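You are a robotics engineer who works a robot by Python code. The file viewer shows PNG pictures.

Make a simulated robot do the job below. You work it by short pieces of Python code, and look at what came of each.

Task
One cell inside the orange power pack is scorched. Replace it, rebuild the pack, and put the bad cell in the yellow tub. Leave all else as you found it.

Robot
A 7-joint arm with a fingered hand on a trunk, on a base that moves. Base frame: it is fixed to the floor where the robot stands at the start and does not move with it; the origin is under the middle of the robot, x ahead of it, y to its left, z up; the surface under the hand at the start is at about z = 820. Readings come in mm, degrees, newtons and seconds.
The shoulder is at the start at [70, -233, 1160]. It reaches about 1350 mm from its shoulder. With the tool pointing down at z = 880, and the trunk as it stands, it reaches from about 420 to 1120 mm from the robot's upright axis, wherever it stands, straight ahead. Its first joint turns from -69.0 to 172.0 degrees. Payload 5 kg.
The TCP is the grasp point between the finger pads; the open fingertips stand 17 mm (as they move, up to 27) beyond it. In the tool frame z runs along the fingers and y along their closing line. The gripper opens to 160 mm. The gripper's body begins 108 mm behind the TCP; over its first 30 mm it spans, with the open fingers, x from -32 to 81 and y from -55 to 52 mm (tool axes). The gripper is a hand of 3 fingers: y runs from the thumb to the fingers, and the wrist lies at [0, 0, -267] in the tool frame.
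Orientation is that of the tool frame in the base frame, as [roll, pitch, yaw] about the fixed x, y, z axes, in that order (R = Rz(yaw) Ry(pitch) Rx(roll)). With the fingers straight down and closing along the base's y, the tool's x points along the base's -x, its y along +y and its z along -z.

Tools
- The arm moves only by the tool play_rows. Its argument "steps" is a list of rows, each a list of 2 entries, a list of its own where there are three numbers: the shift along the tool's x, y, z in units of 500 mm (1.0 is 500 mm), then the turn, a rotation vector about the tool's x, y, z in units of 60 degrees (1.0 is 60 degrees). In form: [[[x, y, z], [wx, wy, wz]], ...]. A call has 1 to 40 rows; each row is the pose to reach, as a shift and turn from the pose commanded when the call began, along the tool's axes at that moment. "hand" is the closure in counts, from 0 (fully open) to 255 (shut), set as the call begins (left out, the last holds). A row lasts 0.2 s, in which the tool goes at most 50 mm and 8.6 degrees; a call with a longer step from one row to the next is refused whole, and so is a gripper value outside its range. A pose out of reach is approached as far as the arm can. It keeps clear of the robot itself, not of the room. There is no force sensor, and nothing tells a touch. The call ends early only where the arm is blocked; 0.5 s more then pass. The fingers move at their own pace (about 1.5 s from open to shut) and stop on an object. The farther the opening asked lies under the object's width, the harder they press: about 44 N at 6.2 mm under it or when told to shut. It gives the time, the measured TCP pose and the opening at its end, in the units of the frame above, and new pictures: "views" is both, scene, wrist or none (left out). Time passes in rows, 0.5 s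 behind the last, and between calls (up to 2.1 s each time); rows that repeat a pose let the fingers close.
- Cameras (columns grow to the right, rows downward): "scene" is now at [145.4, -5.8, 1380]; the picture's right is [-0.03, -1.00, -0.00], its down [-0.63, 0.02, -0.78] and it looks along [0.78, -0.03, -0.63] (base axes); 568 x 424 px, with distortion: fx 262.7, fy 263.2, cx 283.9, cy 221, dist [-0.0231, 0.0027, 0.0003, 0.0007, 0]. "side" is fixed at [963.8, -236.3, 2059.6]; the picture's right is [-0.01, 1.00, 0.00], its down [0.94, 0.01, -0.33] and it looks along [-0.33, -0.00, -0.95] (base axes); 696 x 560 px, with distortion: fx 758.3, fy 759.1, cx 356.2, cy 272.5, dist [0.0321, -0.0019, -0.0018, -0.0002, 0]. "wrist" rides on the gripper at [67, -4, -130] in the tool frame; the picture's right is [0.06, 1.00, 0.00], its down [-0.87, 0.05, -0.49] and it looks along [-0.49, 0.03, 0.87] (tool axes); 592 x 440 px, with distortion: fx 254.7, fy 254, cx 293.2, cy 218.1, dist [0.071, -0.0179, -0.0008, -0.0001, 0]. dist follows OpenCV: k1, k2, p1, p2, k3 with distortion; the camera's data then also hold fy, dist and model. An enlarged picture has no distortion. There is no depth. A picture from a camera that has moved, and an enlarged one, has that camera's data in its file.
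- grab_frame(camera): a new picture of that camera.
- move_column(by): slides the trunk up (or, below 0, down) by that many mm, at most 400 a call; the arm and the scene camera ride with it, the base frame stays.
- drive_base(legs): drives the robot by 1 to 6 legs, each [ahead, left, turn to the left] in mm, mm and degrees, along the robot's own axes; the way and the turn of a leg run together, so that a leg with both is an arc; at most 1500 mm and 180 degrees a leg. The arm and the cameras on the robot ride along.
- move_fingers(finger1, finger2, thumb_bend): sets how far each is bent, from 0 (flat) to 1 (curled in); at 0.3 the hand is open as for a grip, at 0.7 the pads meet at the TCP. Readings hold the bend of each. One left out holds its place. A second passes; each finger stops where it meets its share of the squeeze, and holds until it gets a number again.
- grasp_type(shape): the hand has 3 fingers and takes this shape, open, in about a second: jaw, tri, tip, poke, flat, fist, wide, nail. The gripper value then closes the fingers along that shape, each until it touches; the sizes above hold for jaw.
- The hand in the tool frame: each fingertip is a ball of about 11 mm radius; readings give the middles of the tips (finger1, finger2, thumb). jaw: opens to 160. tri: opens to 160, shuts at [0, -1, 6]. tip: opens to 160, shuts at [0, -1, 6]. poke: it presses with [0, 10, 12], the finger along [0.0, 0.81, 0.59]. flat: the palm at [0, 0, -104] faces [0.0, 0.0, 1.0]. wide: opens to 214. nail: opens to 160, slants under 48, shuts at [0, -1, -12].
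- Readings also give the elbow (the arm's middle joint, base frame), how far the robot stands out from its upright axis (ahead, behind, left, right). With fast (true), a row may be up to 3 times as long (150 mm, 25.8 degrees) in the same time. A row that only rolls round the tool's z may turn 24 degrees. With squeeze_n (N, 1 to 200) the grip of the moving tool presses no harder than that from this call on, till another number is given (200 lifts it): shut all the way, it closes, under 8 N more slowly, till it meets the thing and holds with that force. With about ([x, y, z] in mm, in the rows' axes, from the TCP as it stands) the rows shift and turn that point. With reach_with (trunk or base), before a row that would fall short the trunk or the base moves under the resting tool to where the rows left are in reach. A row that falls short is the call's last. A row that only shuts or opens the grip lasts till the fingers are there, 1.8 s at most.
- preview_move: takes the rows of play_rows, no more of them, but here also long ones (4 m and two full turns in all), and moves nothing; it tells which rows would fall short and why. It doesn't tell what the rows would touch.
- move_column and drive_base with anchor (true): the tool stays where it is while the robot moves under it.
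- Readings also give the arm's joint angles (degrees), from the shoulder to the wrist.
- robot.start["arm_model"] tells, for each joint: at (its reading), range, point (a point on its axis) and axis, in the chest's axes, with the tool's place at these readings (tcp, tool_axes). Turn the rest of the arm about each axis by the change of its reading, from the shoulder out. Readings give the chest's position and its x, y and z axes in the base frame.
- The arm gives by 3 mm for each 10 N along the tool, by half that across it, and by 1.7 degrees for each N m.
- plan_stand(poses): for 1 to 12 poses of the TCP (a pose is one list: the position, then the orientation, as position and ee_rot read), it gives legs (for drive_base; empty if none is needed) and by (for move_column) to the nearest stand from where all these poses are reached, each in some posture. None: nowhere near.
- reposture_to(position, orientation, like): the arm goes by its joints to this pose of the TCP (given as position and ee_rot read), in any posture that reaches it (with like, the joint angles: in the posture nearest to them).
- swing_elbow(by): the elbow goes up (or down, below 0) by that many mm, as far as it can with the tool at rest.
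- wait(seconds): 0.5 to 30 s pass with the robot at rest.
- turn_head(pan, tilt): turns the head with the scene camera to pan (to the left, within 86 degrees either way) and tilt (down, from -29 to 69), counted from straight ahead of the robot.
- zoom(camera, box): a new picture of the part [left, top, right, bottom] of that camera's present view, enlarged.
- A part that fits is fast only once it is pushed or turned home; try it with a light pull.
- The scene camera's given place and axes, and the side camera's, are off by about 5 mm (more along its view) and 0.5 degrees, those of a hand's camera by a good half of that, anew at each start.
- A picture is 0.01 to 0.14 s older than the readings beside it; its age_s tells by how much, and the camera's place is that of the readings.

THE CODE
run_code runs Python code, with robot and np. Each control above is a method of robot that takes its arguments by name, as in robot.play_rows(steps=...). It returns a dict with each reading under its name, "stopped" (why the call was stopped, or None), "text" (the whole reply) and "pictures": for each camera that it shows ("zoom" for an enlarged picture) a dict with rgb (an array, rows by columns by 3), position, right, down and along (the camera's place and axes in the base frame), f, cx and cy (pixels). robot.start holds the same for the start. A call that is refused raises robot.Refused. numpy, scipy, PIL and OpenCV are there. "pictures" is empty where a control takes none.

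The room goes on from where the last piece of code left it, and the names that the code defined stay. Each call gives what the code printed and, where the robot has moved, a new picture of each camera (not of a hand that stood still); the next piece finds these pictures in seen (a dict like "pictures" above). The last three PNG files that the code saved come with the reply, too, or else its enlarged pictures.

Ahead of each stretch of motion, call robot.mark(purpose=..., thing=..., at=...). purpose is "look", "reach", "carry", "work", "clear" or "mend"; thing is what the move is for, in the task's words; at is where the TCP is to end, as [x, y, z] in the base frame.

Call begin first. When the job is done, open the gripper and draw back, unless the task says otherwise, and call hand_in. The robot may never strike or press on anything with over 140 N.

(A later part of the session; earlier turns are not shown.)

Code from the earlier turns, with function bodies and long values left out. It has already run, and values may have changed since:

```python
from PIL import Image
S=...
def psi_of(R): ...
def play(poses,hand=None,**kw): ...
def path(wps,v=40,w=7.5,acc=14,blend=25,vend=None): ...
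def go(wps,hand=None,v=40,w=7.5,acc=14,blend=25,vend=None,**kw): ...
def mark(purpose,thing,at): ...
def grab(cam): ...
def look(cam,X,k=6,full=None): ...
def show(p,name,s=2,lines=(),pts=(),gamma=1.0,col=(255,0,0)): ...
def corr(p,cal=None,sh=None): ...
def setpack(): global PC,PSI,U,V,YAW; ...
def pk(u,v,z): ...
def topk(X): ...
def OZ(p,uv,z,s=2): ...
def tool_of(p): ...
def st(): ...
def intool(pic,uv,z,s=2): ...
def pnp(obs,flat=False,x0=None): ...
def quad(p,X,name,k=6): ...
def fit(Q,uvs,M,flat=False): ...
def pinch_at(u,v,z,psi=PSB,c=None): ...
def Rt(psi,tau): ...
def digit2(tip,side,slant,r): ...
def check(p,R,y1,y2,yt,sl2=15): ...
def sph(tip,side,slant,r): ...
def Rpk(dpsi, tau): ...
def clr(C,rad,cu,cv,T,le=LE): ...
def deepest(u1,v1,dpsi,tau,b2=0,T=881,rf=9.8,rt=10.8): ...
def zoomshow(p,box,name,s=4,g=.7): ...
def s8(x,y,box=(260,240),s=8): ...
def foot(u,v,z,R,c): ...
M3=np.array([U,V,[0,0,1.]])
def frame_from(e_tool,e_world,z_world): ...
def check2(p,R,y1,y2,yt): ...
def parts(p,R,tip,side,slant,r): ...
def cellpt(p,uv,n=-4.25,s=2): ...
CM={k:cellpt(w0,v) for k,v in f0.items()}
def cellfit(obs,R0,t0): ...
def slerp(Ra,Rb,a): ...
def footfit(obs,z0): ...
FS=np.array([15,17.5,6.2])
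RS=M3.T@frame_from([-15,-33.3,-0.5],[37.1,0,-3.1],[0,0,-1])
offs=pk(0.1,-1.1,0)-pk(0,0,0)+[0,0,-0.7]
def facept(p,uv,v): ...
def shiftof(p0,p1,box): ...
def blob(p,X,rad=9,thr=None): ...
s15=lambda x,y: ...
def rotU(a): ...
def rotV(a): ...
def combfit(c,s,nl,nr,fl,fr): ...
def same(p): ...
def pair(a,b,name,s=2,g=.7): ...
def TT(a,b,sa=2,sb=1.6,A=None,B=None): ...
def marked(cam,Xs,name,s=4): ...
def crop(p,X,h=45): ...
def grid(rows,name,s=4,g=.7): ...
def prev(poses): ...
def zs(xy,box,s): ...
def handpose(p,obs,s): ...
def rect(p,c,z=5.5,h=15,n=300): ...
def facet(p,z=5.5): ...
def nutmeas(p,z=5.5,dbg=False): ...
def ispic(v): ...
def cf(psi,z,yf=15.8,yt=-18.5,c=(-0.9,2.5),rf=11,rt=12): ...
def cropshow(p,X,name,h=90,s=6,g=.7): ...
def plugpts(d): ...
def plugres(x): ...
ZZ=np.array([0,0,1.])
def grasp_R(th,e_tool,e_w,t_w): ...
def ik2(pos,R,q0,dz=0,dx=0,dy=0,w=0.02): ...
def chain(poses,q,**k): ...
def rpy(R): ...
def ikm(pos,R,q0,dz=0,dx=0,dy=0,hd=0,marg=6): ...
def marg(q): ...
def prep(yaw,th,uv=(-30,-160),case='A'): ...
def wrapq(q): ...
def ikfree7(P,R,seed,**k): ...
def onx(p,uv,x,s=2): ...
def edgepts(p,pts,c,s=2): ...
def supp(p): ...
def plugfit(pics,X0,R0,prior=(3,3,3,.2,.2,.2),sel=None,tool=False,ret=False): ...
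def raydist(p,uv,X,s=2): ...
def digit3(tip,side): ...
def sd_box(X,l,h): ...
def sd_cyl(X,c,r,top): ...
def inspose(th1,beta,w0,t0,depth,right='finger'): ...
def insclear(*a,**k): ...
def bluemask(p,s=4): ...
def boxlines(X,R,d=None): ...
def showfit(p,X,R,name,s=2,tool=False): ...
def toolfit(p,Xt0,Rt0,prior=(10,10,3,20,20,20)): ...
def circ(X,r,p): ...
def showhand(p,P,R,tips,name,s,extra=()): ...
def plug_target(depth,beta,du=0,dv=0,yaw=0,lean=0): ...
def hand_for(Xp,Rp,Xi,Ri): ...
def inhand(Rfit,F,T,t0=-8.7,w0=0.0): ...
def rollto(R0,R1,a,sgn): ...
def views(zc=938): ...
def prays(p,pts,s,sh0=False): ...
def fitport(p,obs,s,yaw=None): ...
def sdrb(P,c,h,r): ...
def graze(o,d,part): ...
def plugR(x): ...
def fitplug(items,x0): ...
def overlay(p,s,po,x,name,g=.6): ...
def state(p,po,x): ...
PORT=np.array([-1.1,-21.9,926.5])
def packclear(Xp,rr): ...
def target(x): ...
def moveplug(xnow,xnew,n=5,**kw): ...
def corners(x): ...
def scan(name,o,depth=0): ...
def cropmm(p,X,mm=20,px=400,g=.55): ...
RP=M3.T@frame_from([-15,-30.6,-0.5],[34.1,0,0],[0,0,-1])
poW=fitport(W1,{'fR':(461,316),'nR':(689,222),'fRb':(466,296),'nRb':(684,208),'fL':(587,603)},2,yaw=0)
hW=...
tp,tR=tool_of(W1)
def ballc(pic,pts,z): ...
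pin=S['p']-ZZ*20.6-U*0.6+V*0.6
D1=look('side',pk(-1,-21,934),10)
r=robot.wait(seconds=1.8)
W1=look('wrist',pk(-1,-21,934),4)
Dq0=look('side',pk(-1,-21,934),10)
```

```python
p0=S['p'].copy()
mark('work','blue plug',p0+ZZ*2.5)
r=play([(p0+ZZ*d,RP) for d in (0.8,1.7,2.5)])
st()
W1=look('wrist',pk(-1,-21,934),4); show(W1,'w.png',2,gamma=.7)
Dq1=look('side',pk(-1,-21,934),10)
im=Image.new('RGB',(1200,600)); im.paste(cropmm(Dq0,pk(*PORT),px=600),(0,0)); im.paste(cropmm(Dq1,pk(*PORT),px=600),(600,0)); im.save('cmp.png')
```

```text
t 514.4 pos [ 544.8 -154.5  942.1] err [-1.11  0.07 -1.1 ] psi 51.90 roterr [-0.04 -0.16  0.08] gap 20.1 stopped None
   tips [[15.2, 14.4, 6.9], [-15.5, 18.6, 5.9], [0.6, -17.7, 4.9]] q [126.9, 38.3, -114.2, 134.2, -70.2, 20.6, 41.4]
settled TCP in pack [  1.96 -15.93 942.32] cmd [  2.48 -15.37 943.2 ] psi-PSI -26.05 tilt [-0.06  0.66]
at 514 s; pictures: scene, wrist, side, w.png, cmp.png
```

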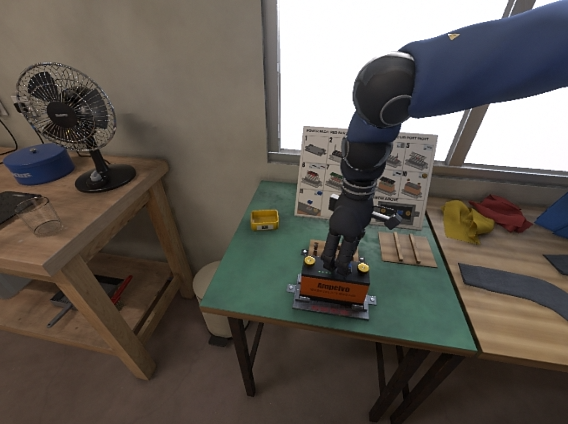

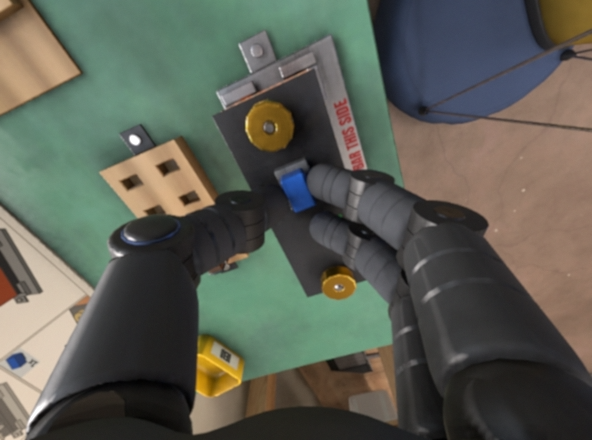

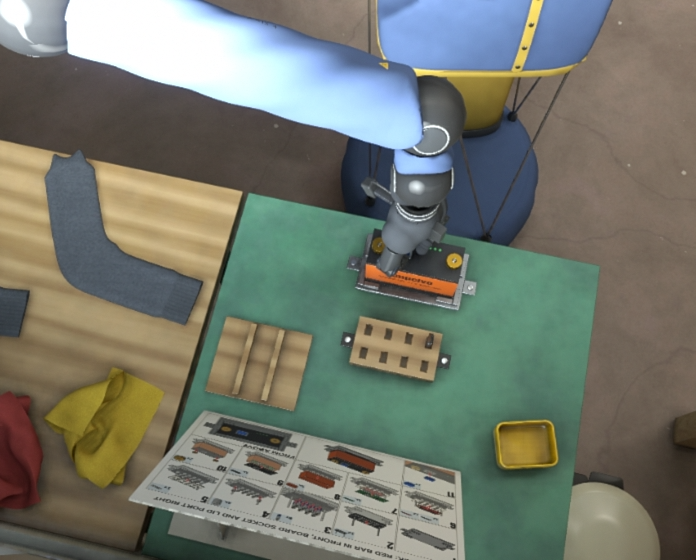

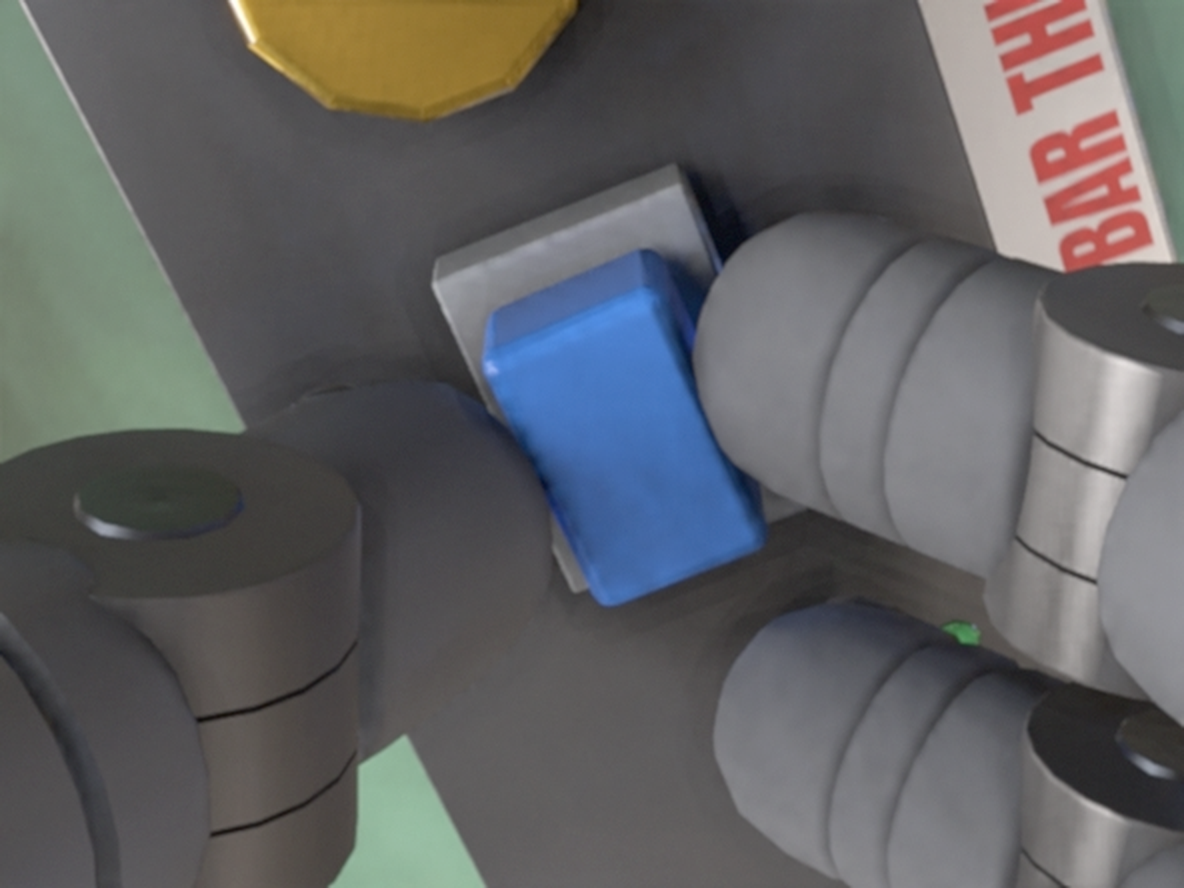

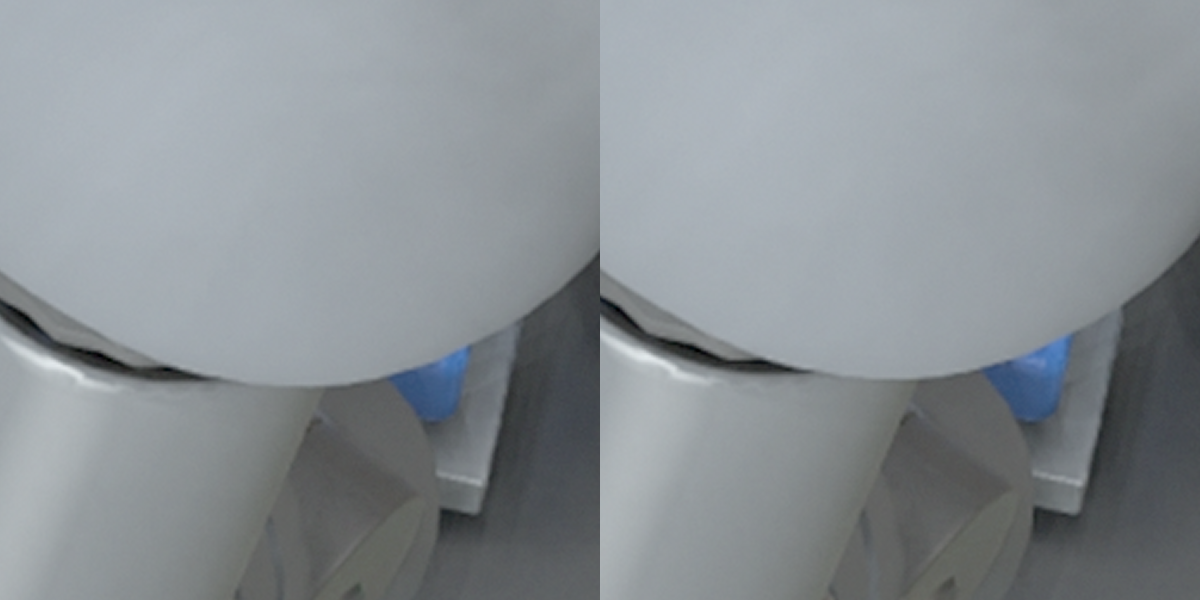

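```python
p0=S['p'].copy()
mark('work','blue plug',p0+ZZ*4)
r=play([(p0+ZZ*d,RP) for d in (1.2,2.6,4.0)])
st()
W1=look('wrist',pk(-1,-21,934),4); show(W1,'w.png',2,gamma=.7)
Dq2=look('side',pk(-1,-21,934),10)
im=Image.new('RGB',(1200,600)); im.paste(cropmm(Dq0,pk(*PORT),px=600),(0,0)); im.paste(cropmm(Dq2,pk(*PORT),px=600),(600,0)); im.save('cmp.png')
```

```text
t 515.3 pos [ 545.  -154.3  946.6] err [-0.91  0.27 -0.6 ] psi 51.90 roterr [-0.04 -0.16  0.08] gap 19.5 stopped None
   tips [[15.2, 14.4, 6.9], [-15.5, 18.6, 5.9], [0.4, -17.1, 3.9]] q [127.2, 38.4, -114.0, 134.1, -70.4, 21.0, 41.4]
settled TCP in pack [  3.09 -14.06 946.24] cmd [  2.48 -15.37 947.2 ] psi-PSI -26.04 tilt [-0.06  0.61]
at 515 s; pictures: scene, wrist, side, w.png, cmp.png
```

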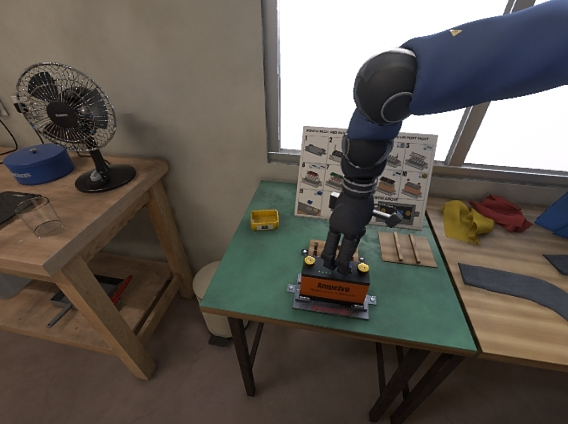

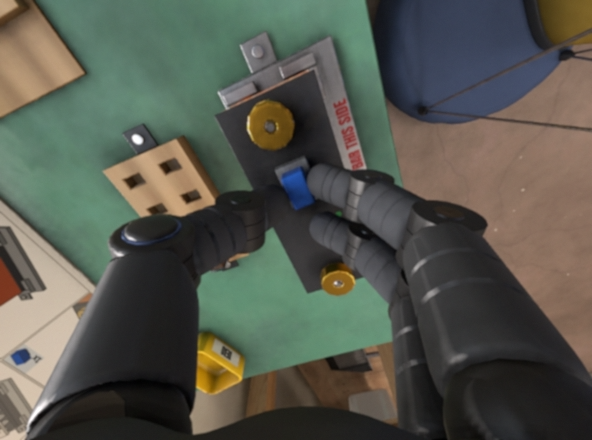

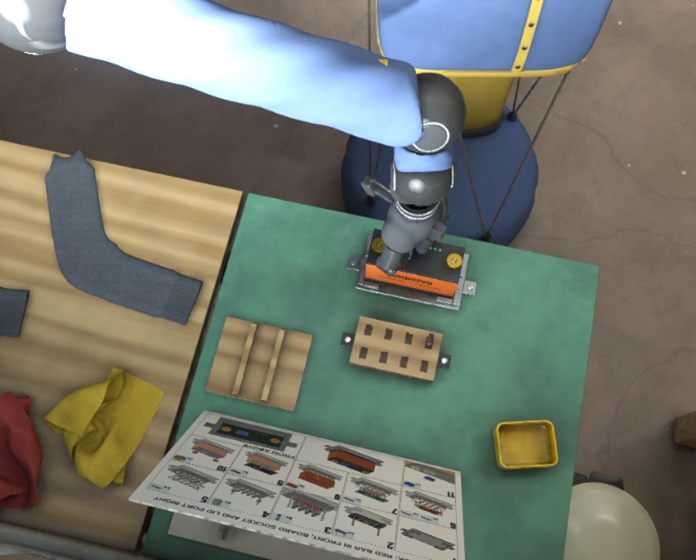

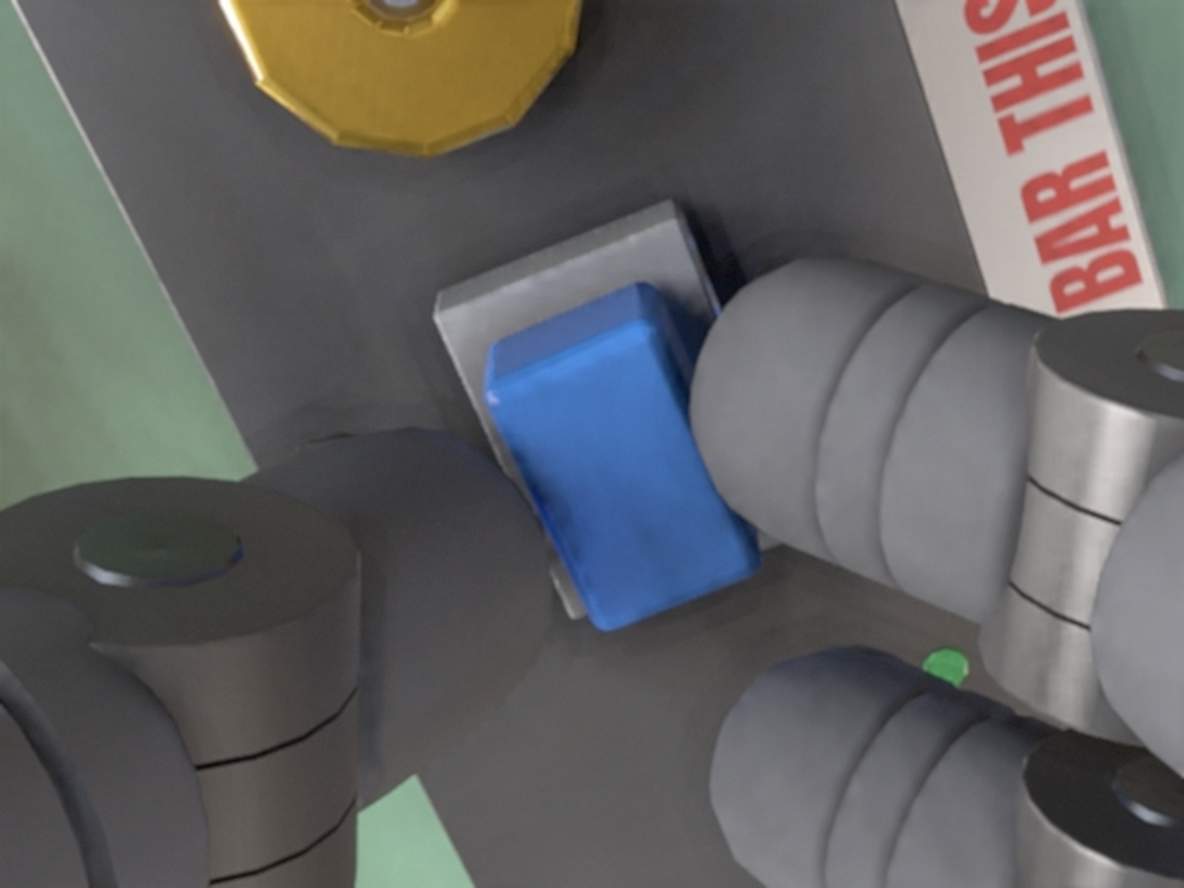

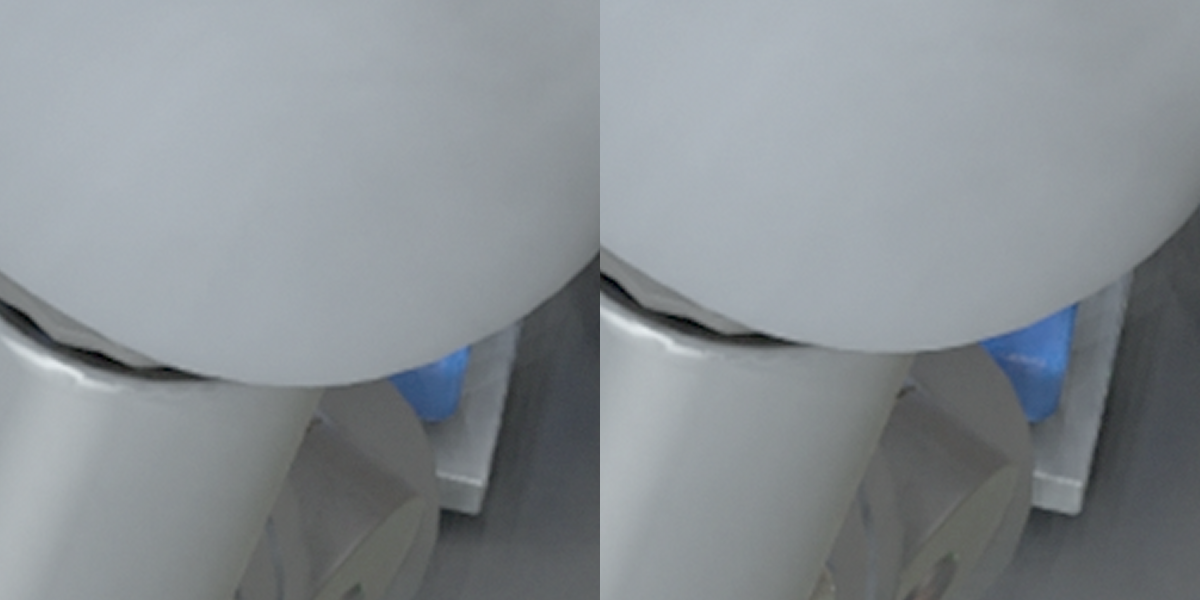

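```python
Dc=look('side',pk(114.7,51,860),10); show(corr(Dc),'d.png',1.5,gamma=.7,pts=[pk(114.7,51,874.5),pk(114.7,51,839)])
Dt=look('side',pk(252,220,840),6); Ct=look('scene',pk(252,220,840),6)
show(Dt,'t.png',1.5,gamma=.8); show(Ct,'c.png',2,gamma=.8)
print(FS,offs,psi_of(RS)-PSI,(M3@RS).round(3))
```

```text
[15.  17.5  6.2] [-0.13 -1.1  -0.7 ] -24.350570534545042 [[-0.41 -0.91 -0.1 ]
 [-0.91  0.41  0.  ]
 [ 0.04  0.09 -0.99]]
at 515 s; pictures: d.png, t.png, c.png
```

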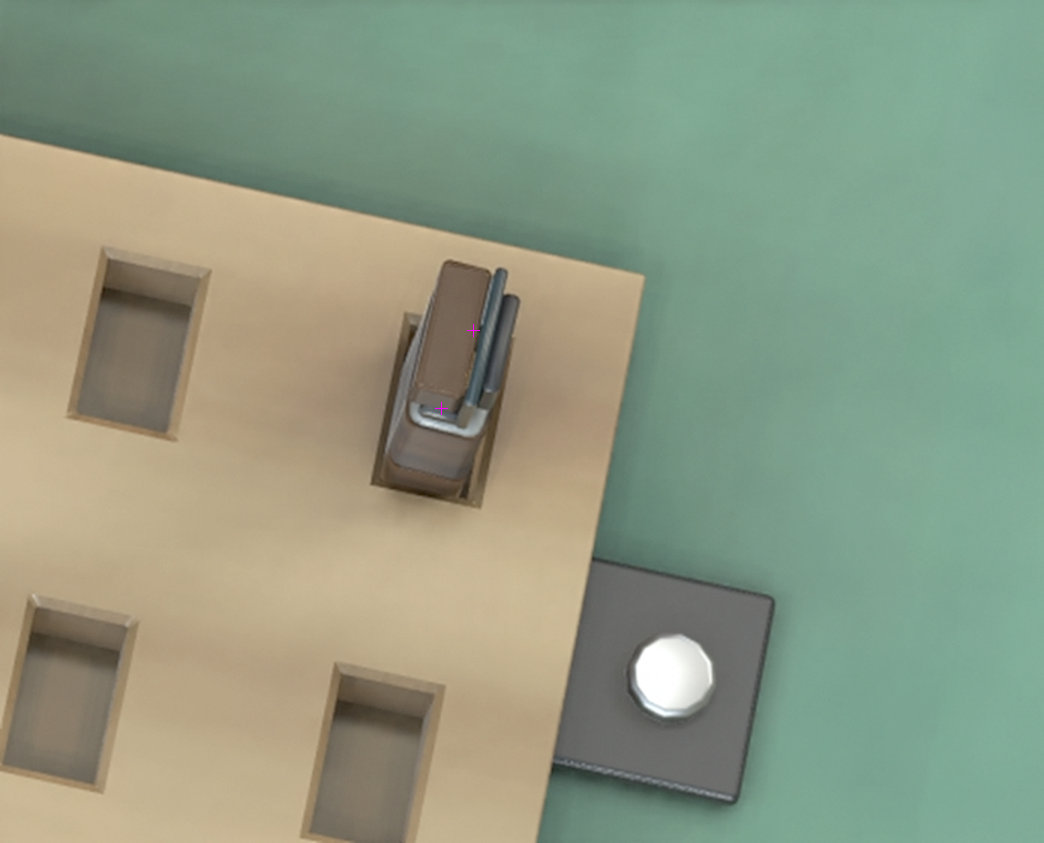

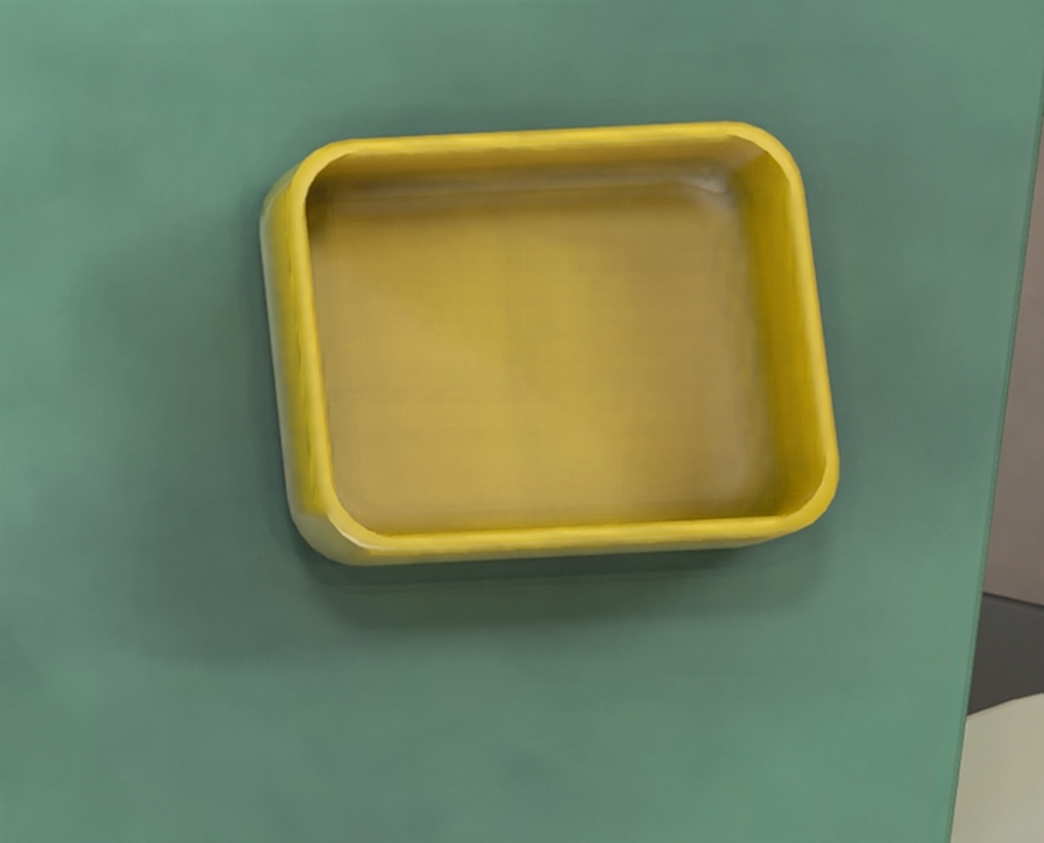

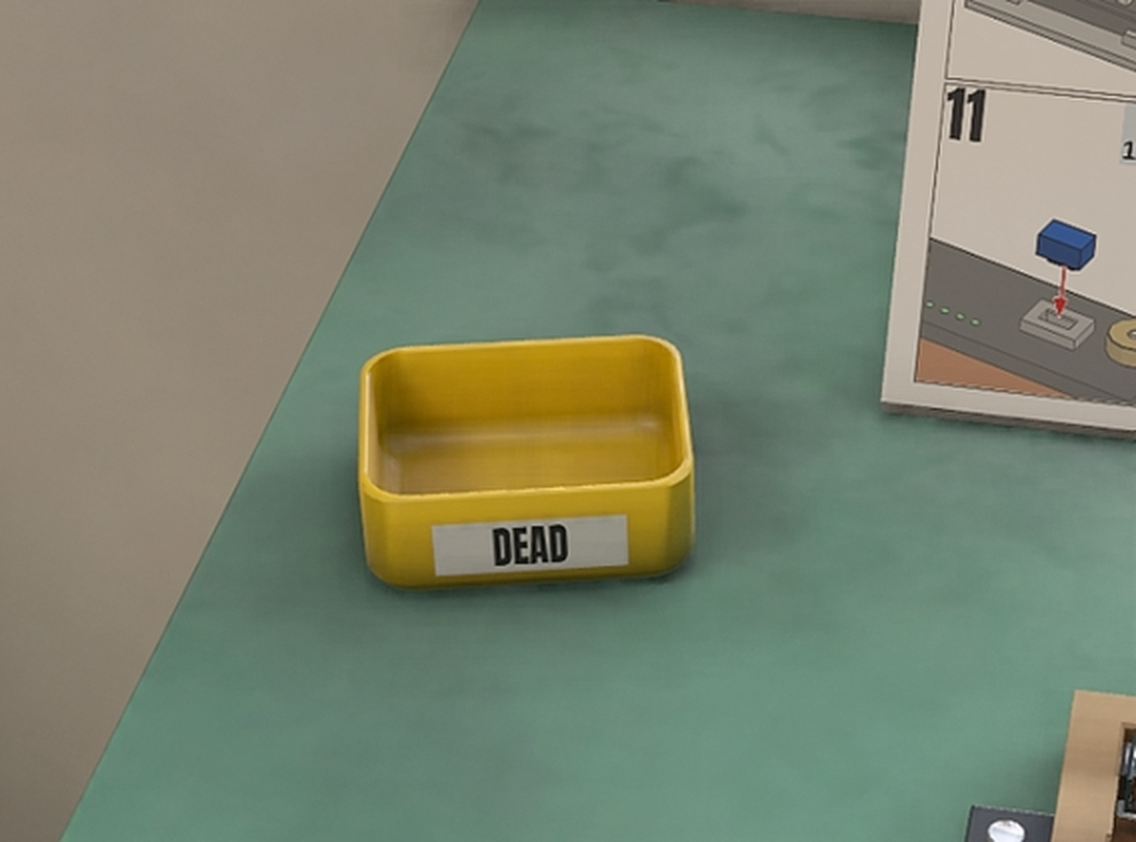

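```python
rim=[]
for a,b in (((697,478),(289,143)),((358,503),(797,118)),((362,349),(846,528)),((680,332),(322,557))):
    X,e=TT(a,b,2,1.5,Ct,Dt); rim.append(X); print(X,e)
rim=np.array(rim); print('centre',rim.mean(0),np.linalg.norm(rim[0]-rim[1]),np.linalg.norm(rim[1]-rim[2]), np.degrees(np.arctan2(*(rim[3]+rim[2]-rim[0]-rim[1])[[1,0]])))
print('board corner',OZ(Ct,(881,412),819.4,2))
fd=grab('side'); fs=grab('scene')
print('board top left',TT((304,127),(466,560),1,1,fs,fd)); 
print(CM)
Cc=look('scene',pk(114.7,51,860),6); cropshow(Cc,pk(114.7,51,860),'c.png',90,6)
for uv in ((445,260),(492,268),(472,395),(414,388),(507,268),(478,405)): print(uv,OZ(Dc,uv,874.5,1.5))
for uv in ((405,312),(371,484),(482,506)): print('slot',uv,OZ(Dc,uv,839,1.5))
```

```text
[221.1  177.14 856.26] [0.53, 0.53]
[197.13 263.53 854.38] [0.23, 0.23]
[264.26 281.54 853.91] [0.01, 0.01]
[288.56 194.9  853.52] [0.1, 0.1]
centre [242.76 229.28 854.52] 89.67607592948065 69.50987165834249 14.88112704107057
board corner [305.86 139.15 819.4 ]
board top left (array([ 429.2 ,  131.67, 1087.75]), [0.19, 0.19])
{'fb': array([  6.21,  -4.25, -29.28]), 'nb': array([ -6.29,  -4.25, -28.94]), 'ft': array([  5.62,  -4.25, -11.07]), 'nt': array([ -5.54,  -4.25, -10.85]), 'O': array([ -0.13,  -4.25, -39.76]), 'wt': array([ 5.32, -4.25, -8.5 ]), 'lft': array([  5.84,  -4.25, -13.94]), 'lnt': array([ -6.26,  -4.25, -14.13]), 'lnb': array([ -6.23,  -4.25, -33.14]), 'pN': array([-7.46,  1.83,  0.1 ]), 'pF': array([ 7.46,  1.67, -0.1 ]), 'footR': array([  0. ,  -4. , -48.4]), 'footN': array([ -8.1,   0. , -48.4]), 'tapeN': array([ -8.3,   0. , -31.3])}
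(445, 260) [107.73  46.64 874.5 ]
(492, 268) [107.5   51.71 874.5 ]
(472, 395) [121.63  52.22 874.5 ]
(414, 388) [122.24  46.05 874.5 ]
(507, 268) [107.14  53.28 874.5 ]
(478, 405) [122.57  53.05 874.5 ]
slot (405, 312) [104.91  45.13 839.  ]
slot (371, 484) [124.71  45.14 839.  ]
slot (482, 506) [124.46  57.46 839.  ]
at 515 s; pictures: c.png
```

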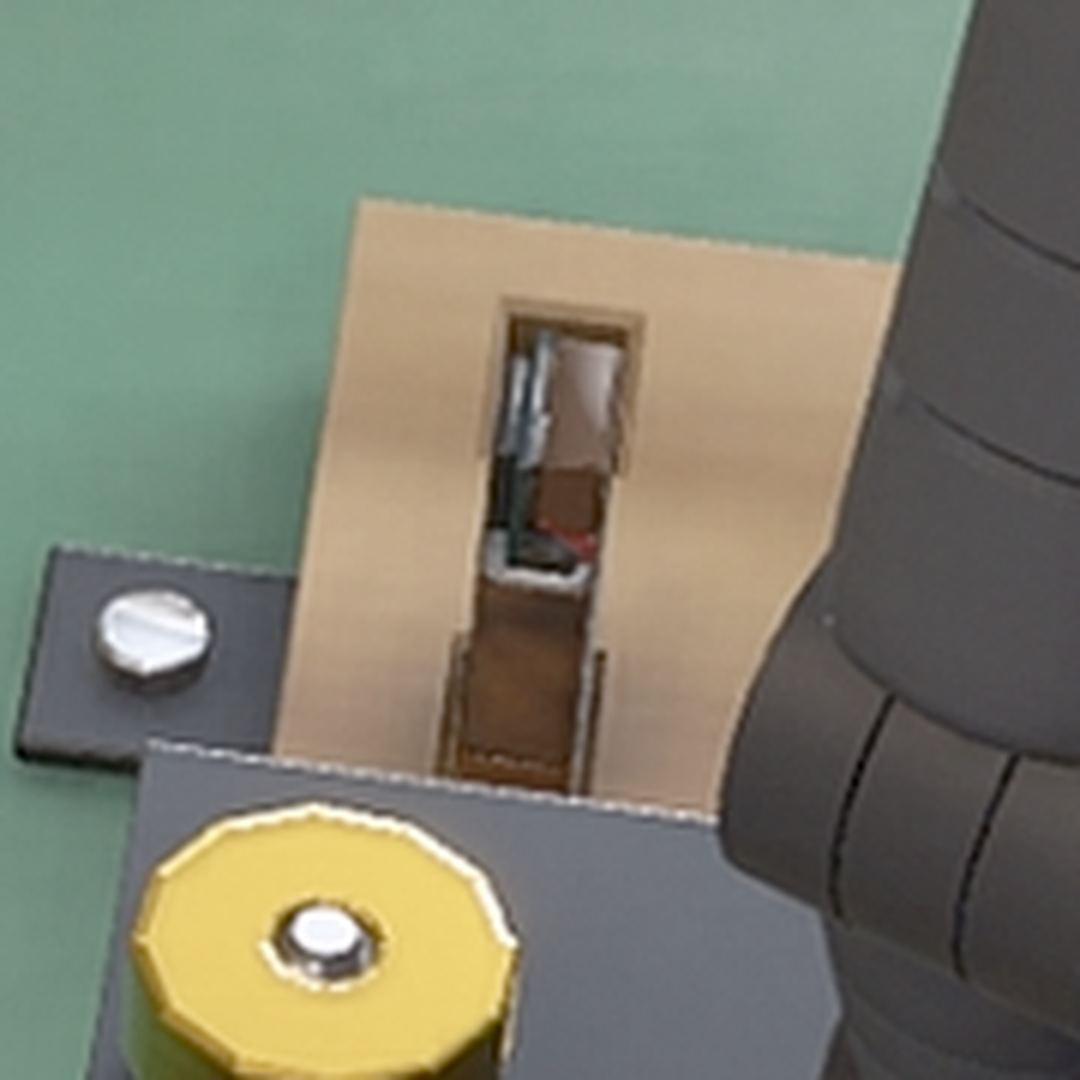

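```python
RC=M3.T@frame_from([-15,-34.4,-1.2],[37.5,0,0],[0,0,-1]); FC=np.array([15,17.2,6.2])
cellp=pk(114.8-18.25,51.0,860.0)-RC@FC-M3.T@np.array([0.3,1.3,0.2]); print(topk(cellp))
hovc=cellp+ZZ*24
c_=topk(cellp)
ps=path([(S['p']+ZZ*22,RP),(pk(c_[0]-5,c_[1]-3,962),RC),(hovc,RC)],v=40,acc=12,vend=6,blend=14); print(len(ps))
for i,(p_,R_) in enumerate(ps):
    zz=[]
    for t,sd in (((15,22.4,6),1),((-15,22.4,6),1),((0,-23,5),-1)):
        Xt,rr=digit3(t,sd); Xw=np.array([topk(p_+R_@x_) for x_ in Xt]); zz.append(min(packclear(Xw,rr)+[(sd_cyl(Xw,(0.3,59.5),12.9,934.4)-rr).min(),(sd_box(Xw,PORT+[-6.5,-11,0],PORT+[6.5,11,11])-rr).min()]))
    print(i,topk(p_).round(0),np.round(zz,1))
```

```text
[118.2   56.57 865.3 ]
10
0 [  2. -15. 955.] [10.  11.9  9.6]
1 [ 12.  -9. 968.] [13.7 23.7 25.5]
2 [ 39.   7. 967.] [14.9 24.7 39.2]
3 [ 72.  28. 965.] [28.2 35.1 62.7]
4 [101.  46. 963.] [46.6 56.3 88.2]
5 [114.  54. 943.] [43.4 52.5 96. ]
6 [116.  55. 921.] [32.9 44.5 96.2]
7 [117.  56. 904.] [31.1 44.  97.3]
8 [118.  56. 894.] [28.9 40.  98. ]
9 [118.  57. 889.] [26.6 38.3 98.3]
at 515 s; pictures: none, as the robot has not moved
```

```python
ps=[(S['p']+ZZ*3,RP)]+ps
mark('reach','scorched cell',cellp)
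r=play(ps,218,squeeze_n=200)
st()
W1=look('wrist',pk(114.8,51,866),4); show(W1,'w.png',2,gamma=.7)
D1=look('side',pk(114.8,51,866),10); show(D1,'d.png',1.5,gamma=.7)
C1=look('scene',pk(0,0,925),4); show(C1,'c.png',2,gamma=.7)
```

```text
t 517.8 pos [ 674.2 -108.1  891.1] err [0.09 0.3  1.8 ] psi 54.28 roterr [-0.16 -0.11 -0.08] gap 24.6 stopped None
   tips [[14.6, 23.6, 6.2], [-15.3, 21.9, 5.6], [0.3, -22.7, 5.6]] q [119.5, 29.6, -118.0, 115.6, -67.9, 19.1, 28.9]
settled TCP in pack [118.88  56.08 889.53] cmd [118.2   56.57 889.3 ] psi-PSI -23.65 tilt [0.05 1.75]
at 518 s; pictures: scene, wrist, side, w.png, d.png, c.png
```

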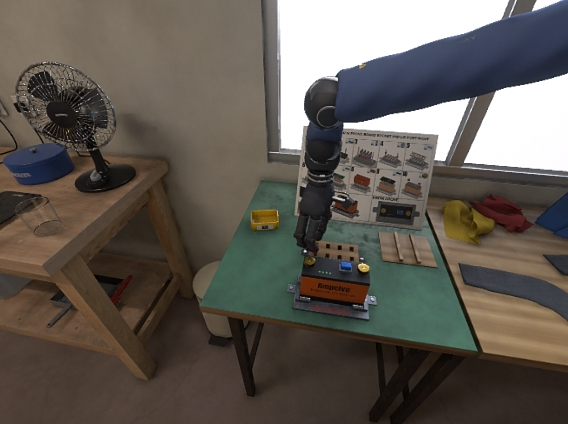

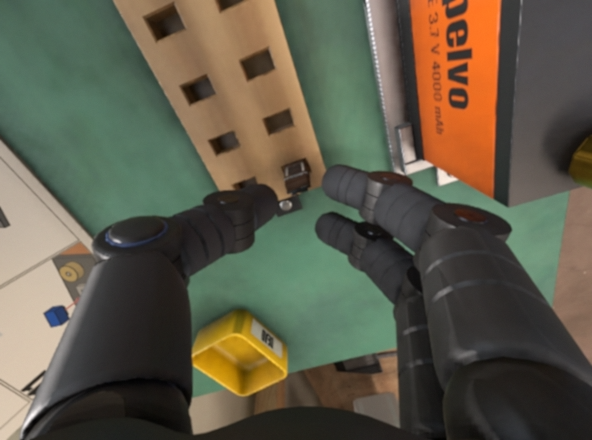

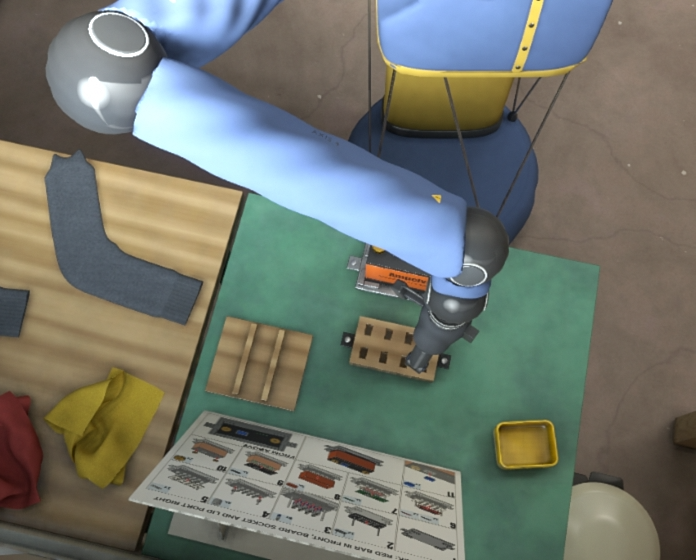

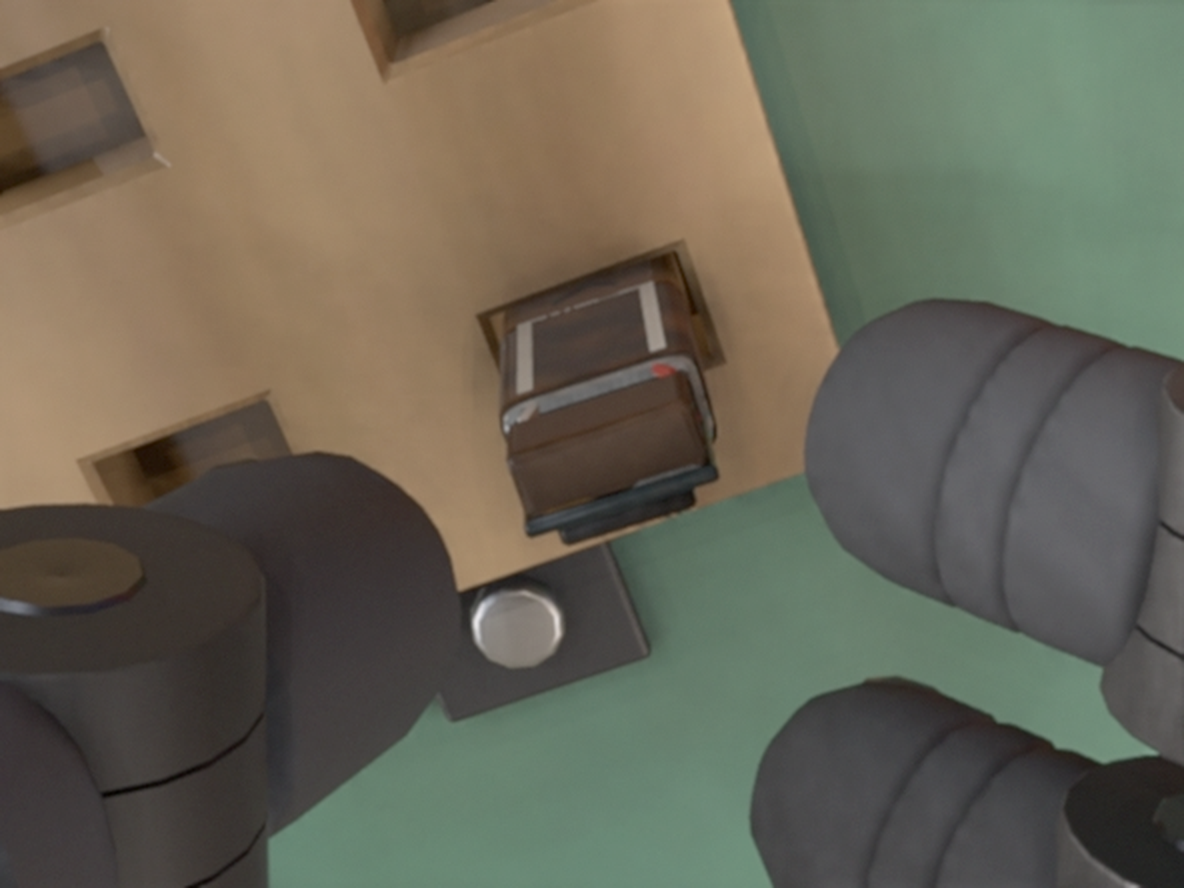

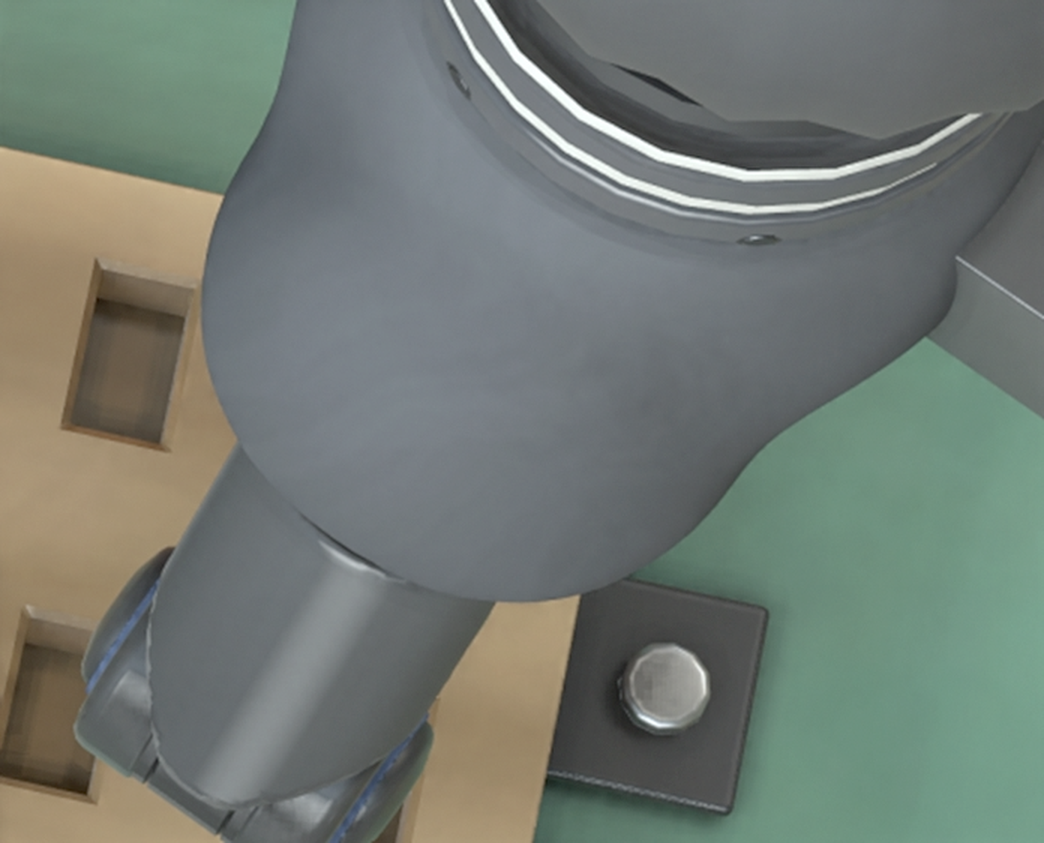

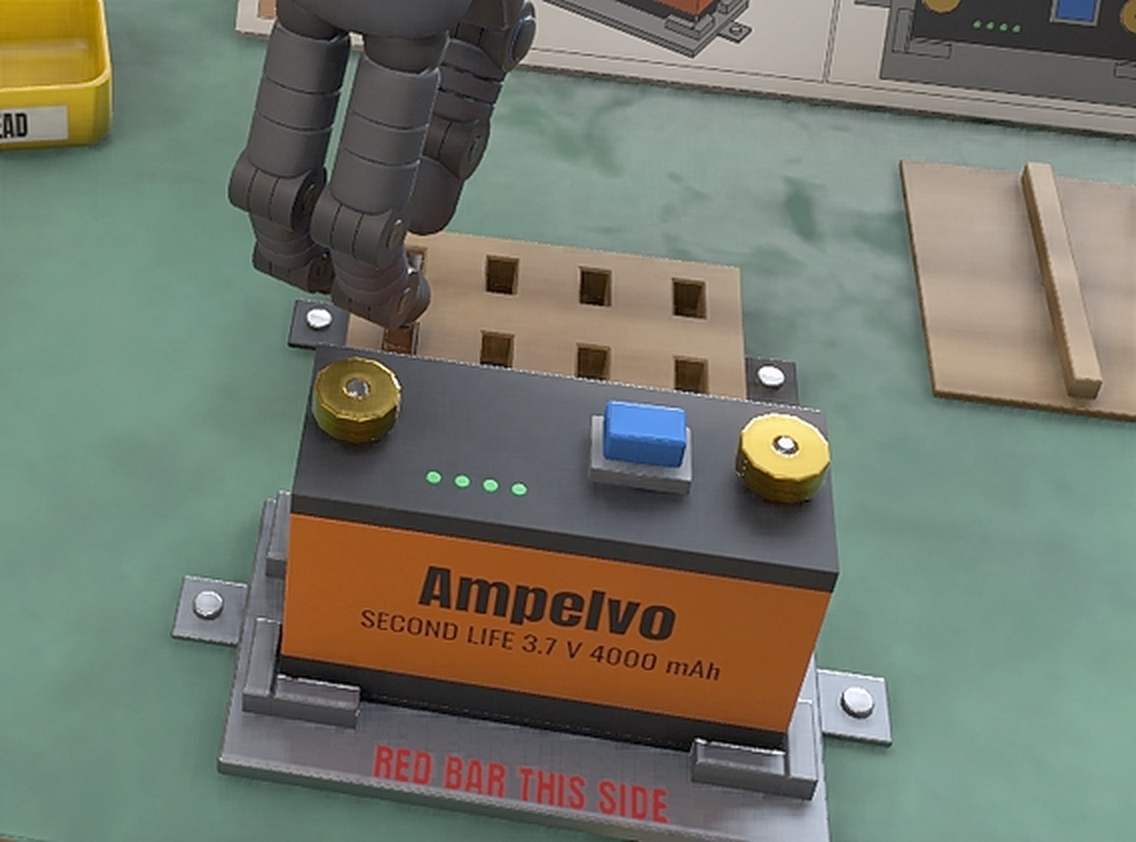

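```python
for uv,z in (((528,527),874.5),((716,473),874.5),((477,316),839),((684,240),839),((725,360),839),((503,413),865.5),((690,352),865.5),((511,460),874.5),((688,401),874.5)): print(uv,OZ(W1,uv,z,2))
print(TT((528,527),(477,404),2,1.5,W1,Dc),TT((716,473),(501,270),2,1.5,W1,Dc),TT((477,316),(371,484),2,1.5,W1,Dc))
tp,tR=tool_of(W1)
for t in ([15,17.2,6.2],[0,-17.2,5.0],[14.6,23.6,6.2],[0.3,-22.7,5.6]): print(t,topk(tp+tR@np.array(t)))
for pts,z in (([(805,465),(815,400),(860,335),(830,535),(810,505),(835,360)],6.2),([(457,600),(445,540),(410,495),(360,462),(452,660),(435,705)],5.4)):
    t,rr=ballc(W1,pts,z); print(t,rr,topk(tp+tR@t))
```

```text
(528, 527) [123.37  50.87 874.5 ]
(716, 473) [108.48  51.72 874.5 ]
(477, 316) [125.67  44.   839.  ]
(684, 240) [105.88  43.94 839.  ]
(725, 360) [105.88  55.76 839.  ]
(503, 413) [123.12  44.62 865.5 ]
(690, 352) [107.66  45.04 865.5 ]
(511, 460) [122.65  45.31 874.5 ]
(688, 401) [108.65  45.56 874.5 ]
(array([122.91,  52.19, 873.35]), [1.05, 1.05]) (array([108.  ,  52.25, 874.42]), [0.67, 0.67]) (array([125.24,  44.5 , 839.5 ]), [0.73, 0.73])
[15, 17.2, 6.2] [ 96.93  49.21 884.03]
[0, -17.2, 5.0] [134.48  49.16 884.1 ]
[14.6, 23.6, 6.2] [ 91.23  52.14 884.18]
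[0.3, -22.7, 5.6] [139.38  46.68 883.36]
[14.24 23.15  6.2 ] 150.37156394399764 [ 91.79  52.28 884.16]
[ -1.17 -23.45   5.4 ] 167.5622039555914 [140.66  47.72 883.52]
at 518 s; pictures: none, as the robot has not moved
```

```python
cellp=S['p']-ZZ*23.6+U*0.6
mark('reach','scorched cell',cellp)
r=go([(cellp,RC)],v=9,acc=4,vend=3,squeeze_n=5)
r=robot.move_fingers(finger1=0.688,thumb_bend=0.692); print(r['fingertips'],r['bend'])
st()
W1=look('wrist',pk(114.8,51,862),4); show(W1,'w.png',2,gamma=.7)
```

```text
t 519.2 pos [ 675.3 -106.2  865.2] err [ 0.6   2.33 -0.5 ] psi 54.28 roterr [-0.16 -0.11 -0.08] gap 24.6 stopped None
   tips [[14.6, 23.6, 6.2], [-15.3, 21.9, 5.6], [0.3, -22.7, 5.6]] q [117.5, 29.4, -118.5, 115.4, -67.2, 16.9, 28.9]
[[14.5, 18.5, 6.7], [-15.3, 21.9, 5.6], [0.0, -16.3, 5.9]] [0.66, 0.64, 0.69]
settled TCP in pack [119.65  57.63 865.81] cmd [118.8   56.57 865.7 ] psi-PSI -23.67 tilt [0.13 1.73]
at 520 s; pictures: scene, wrist, side, w.png
```

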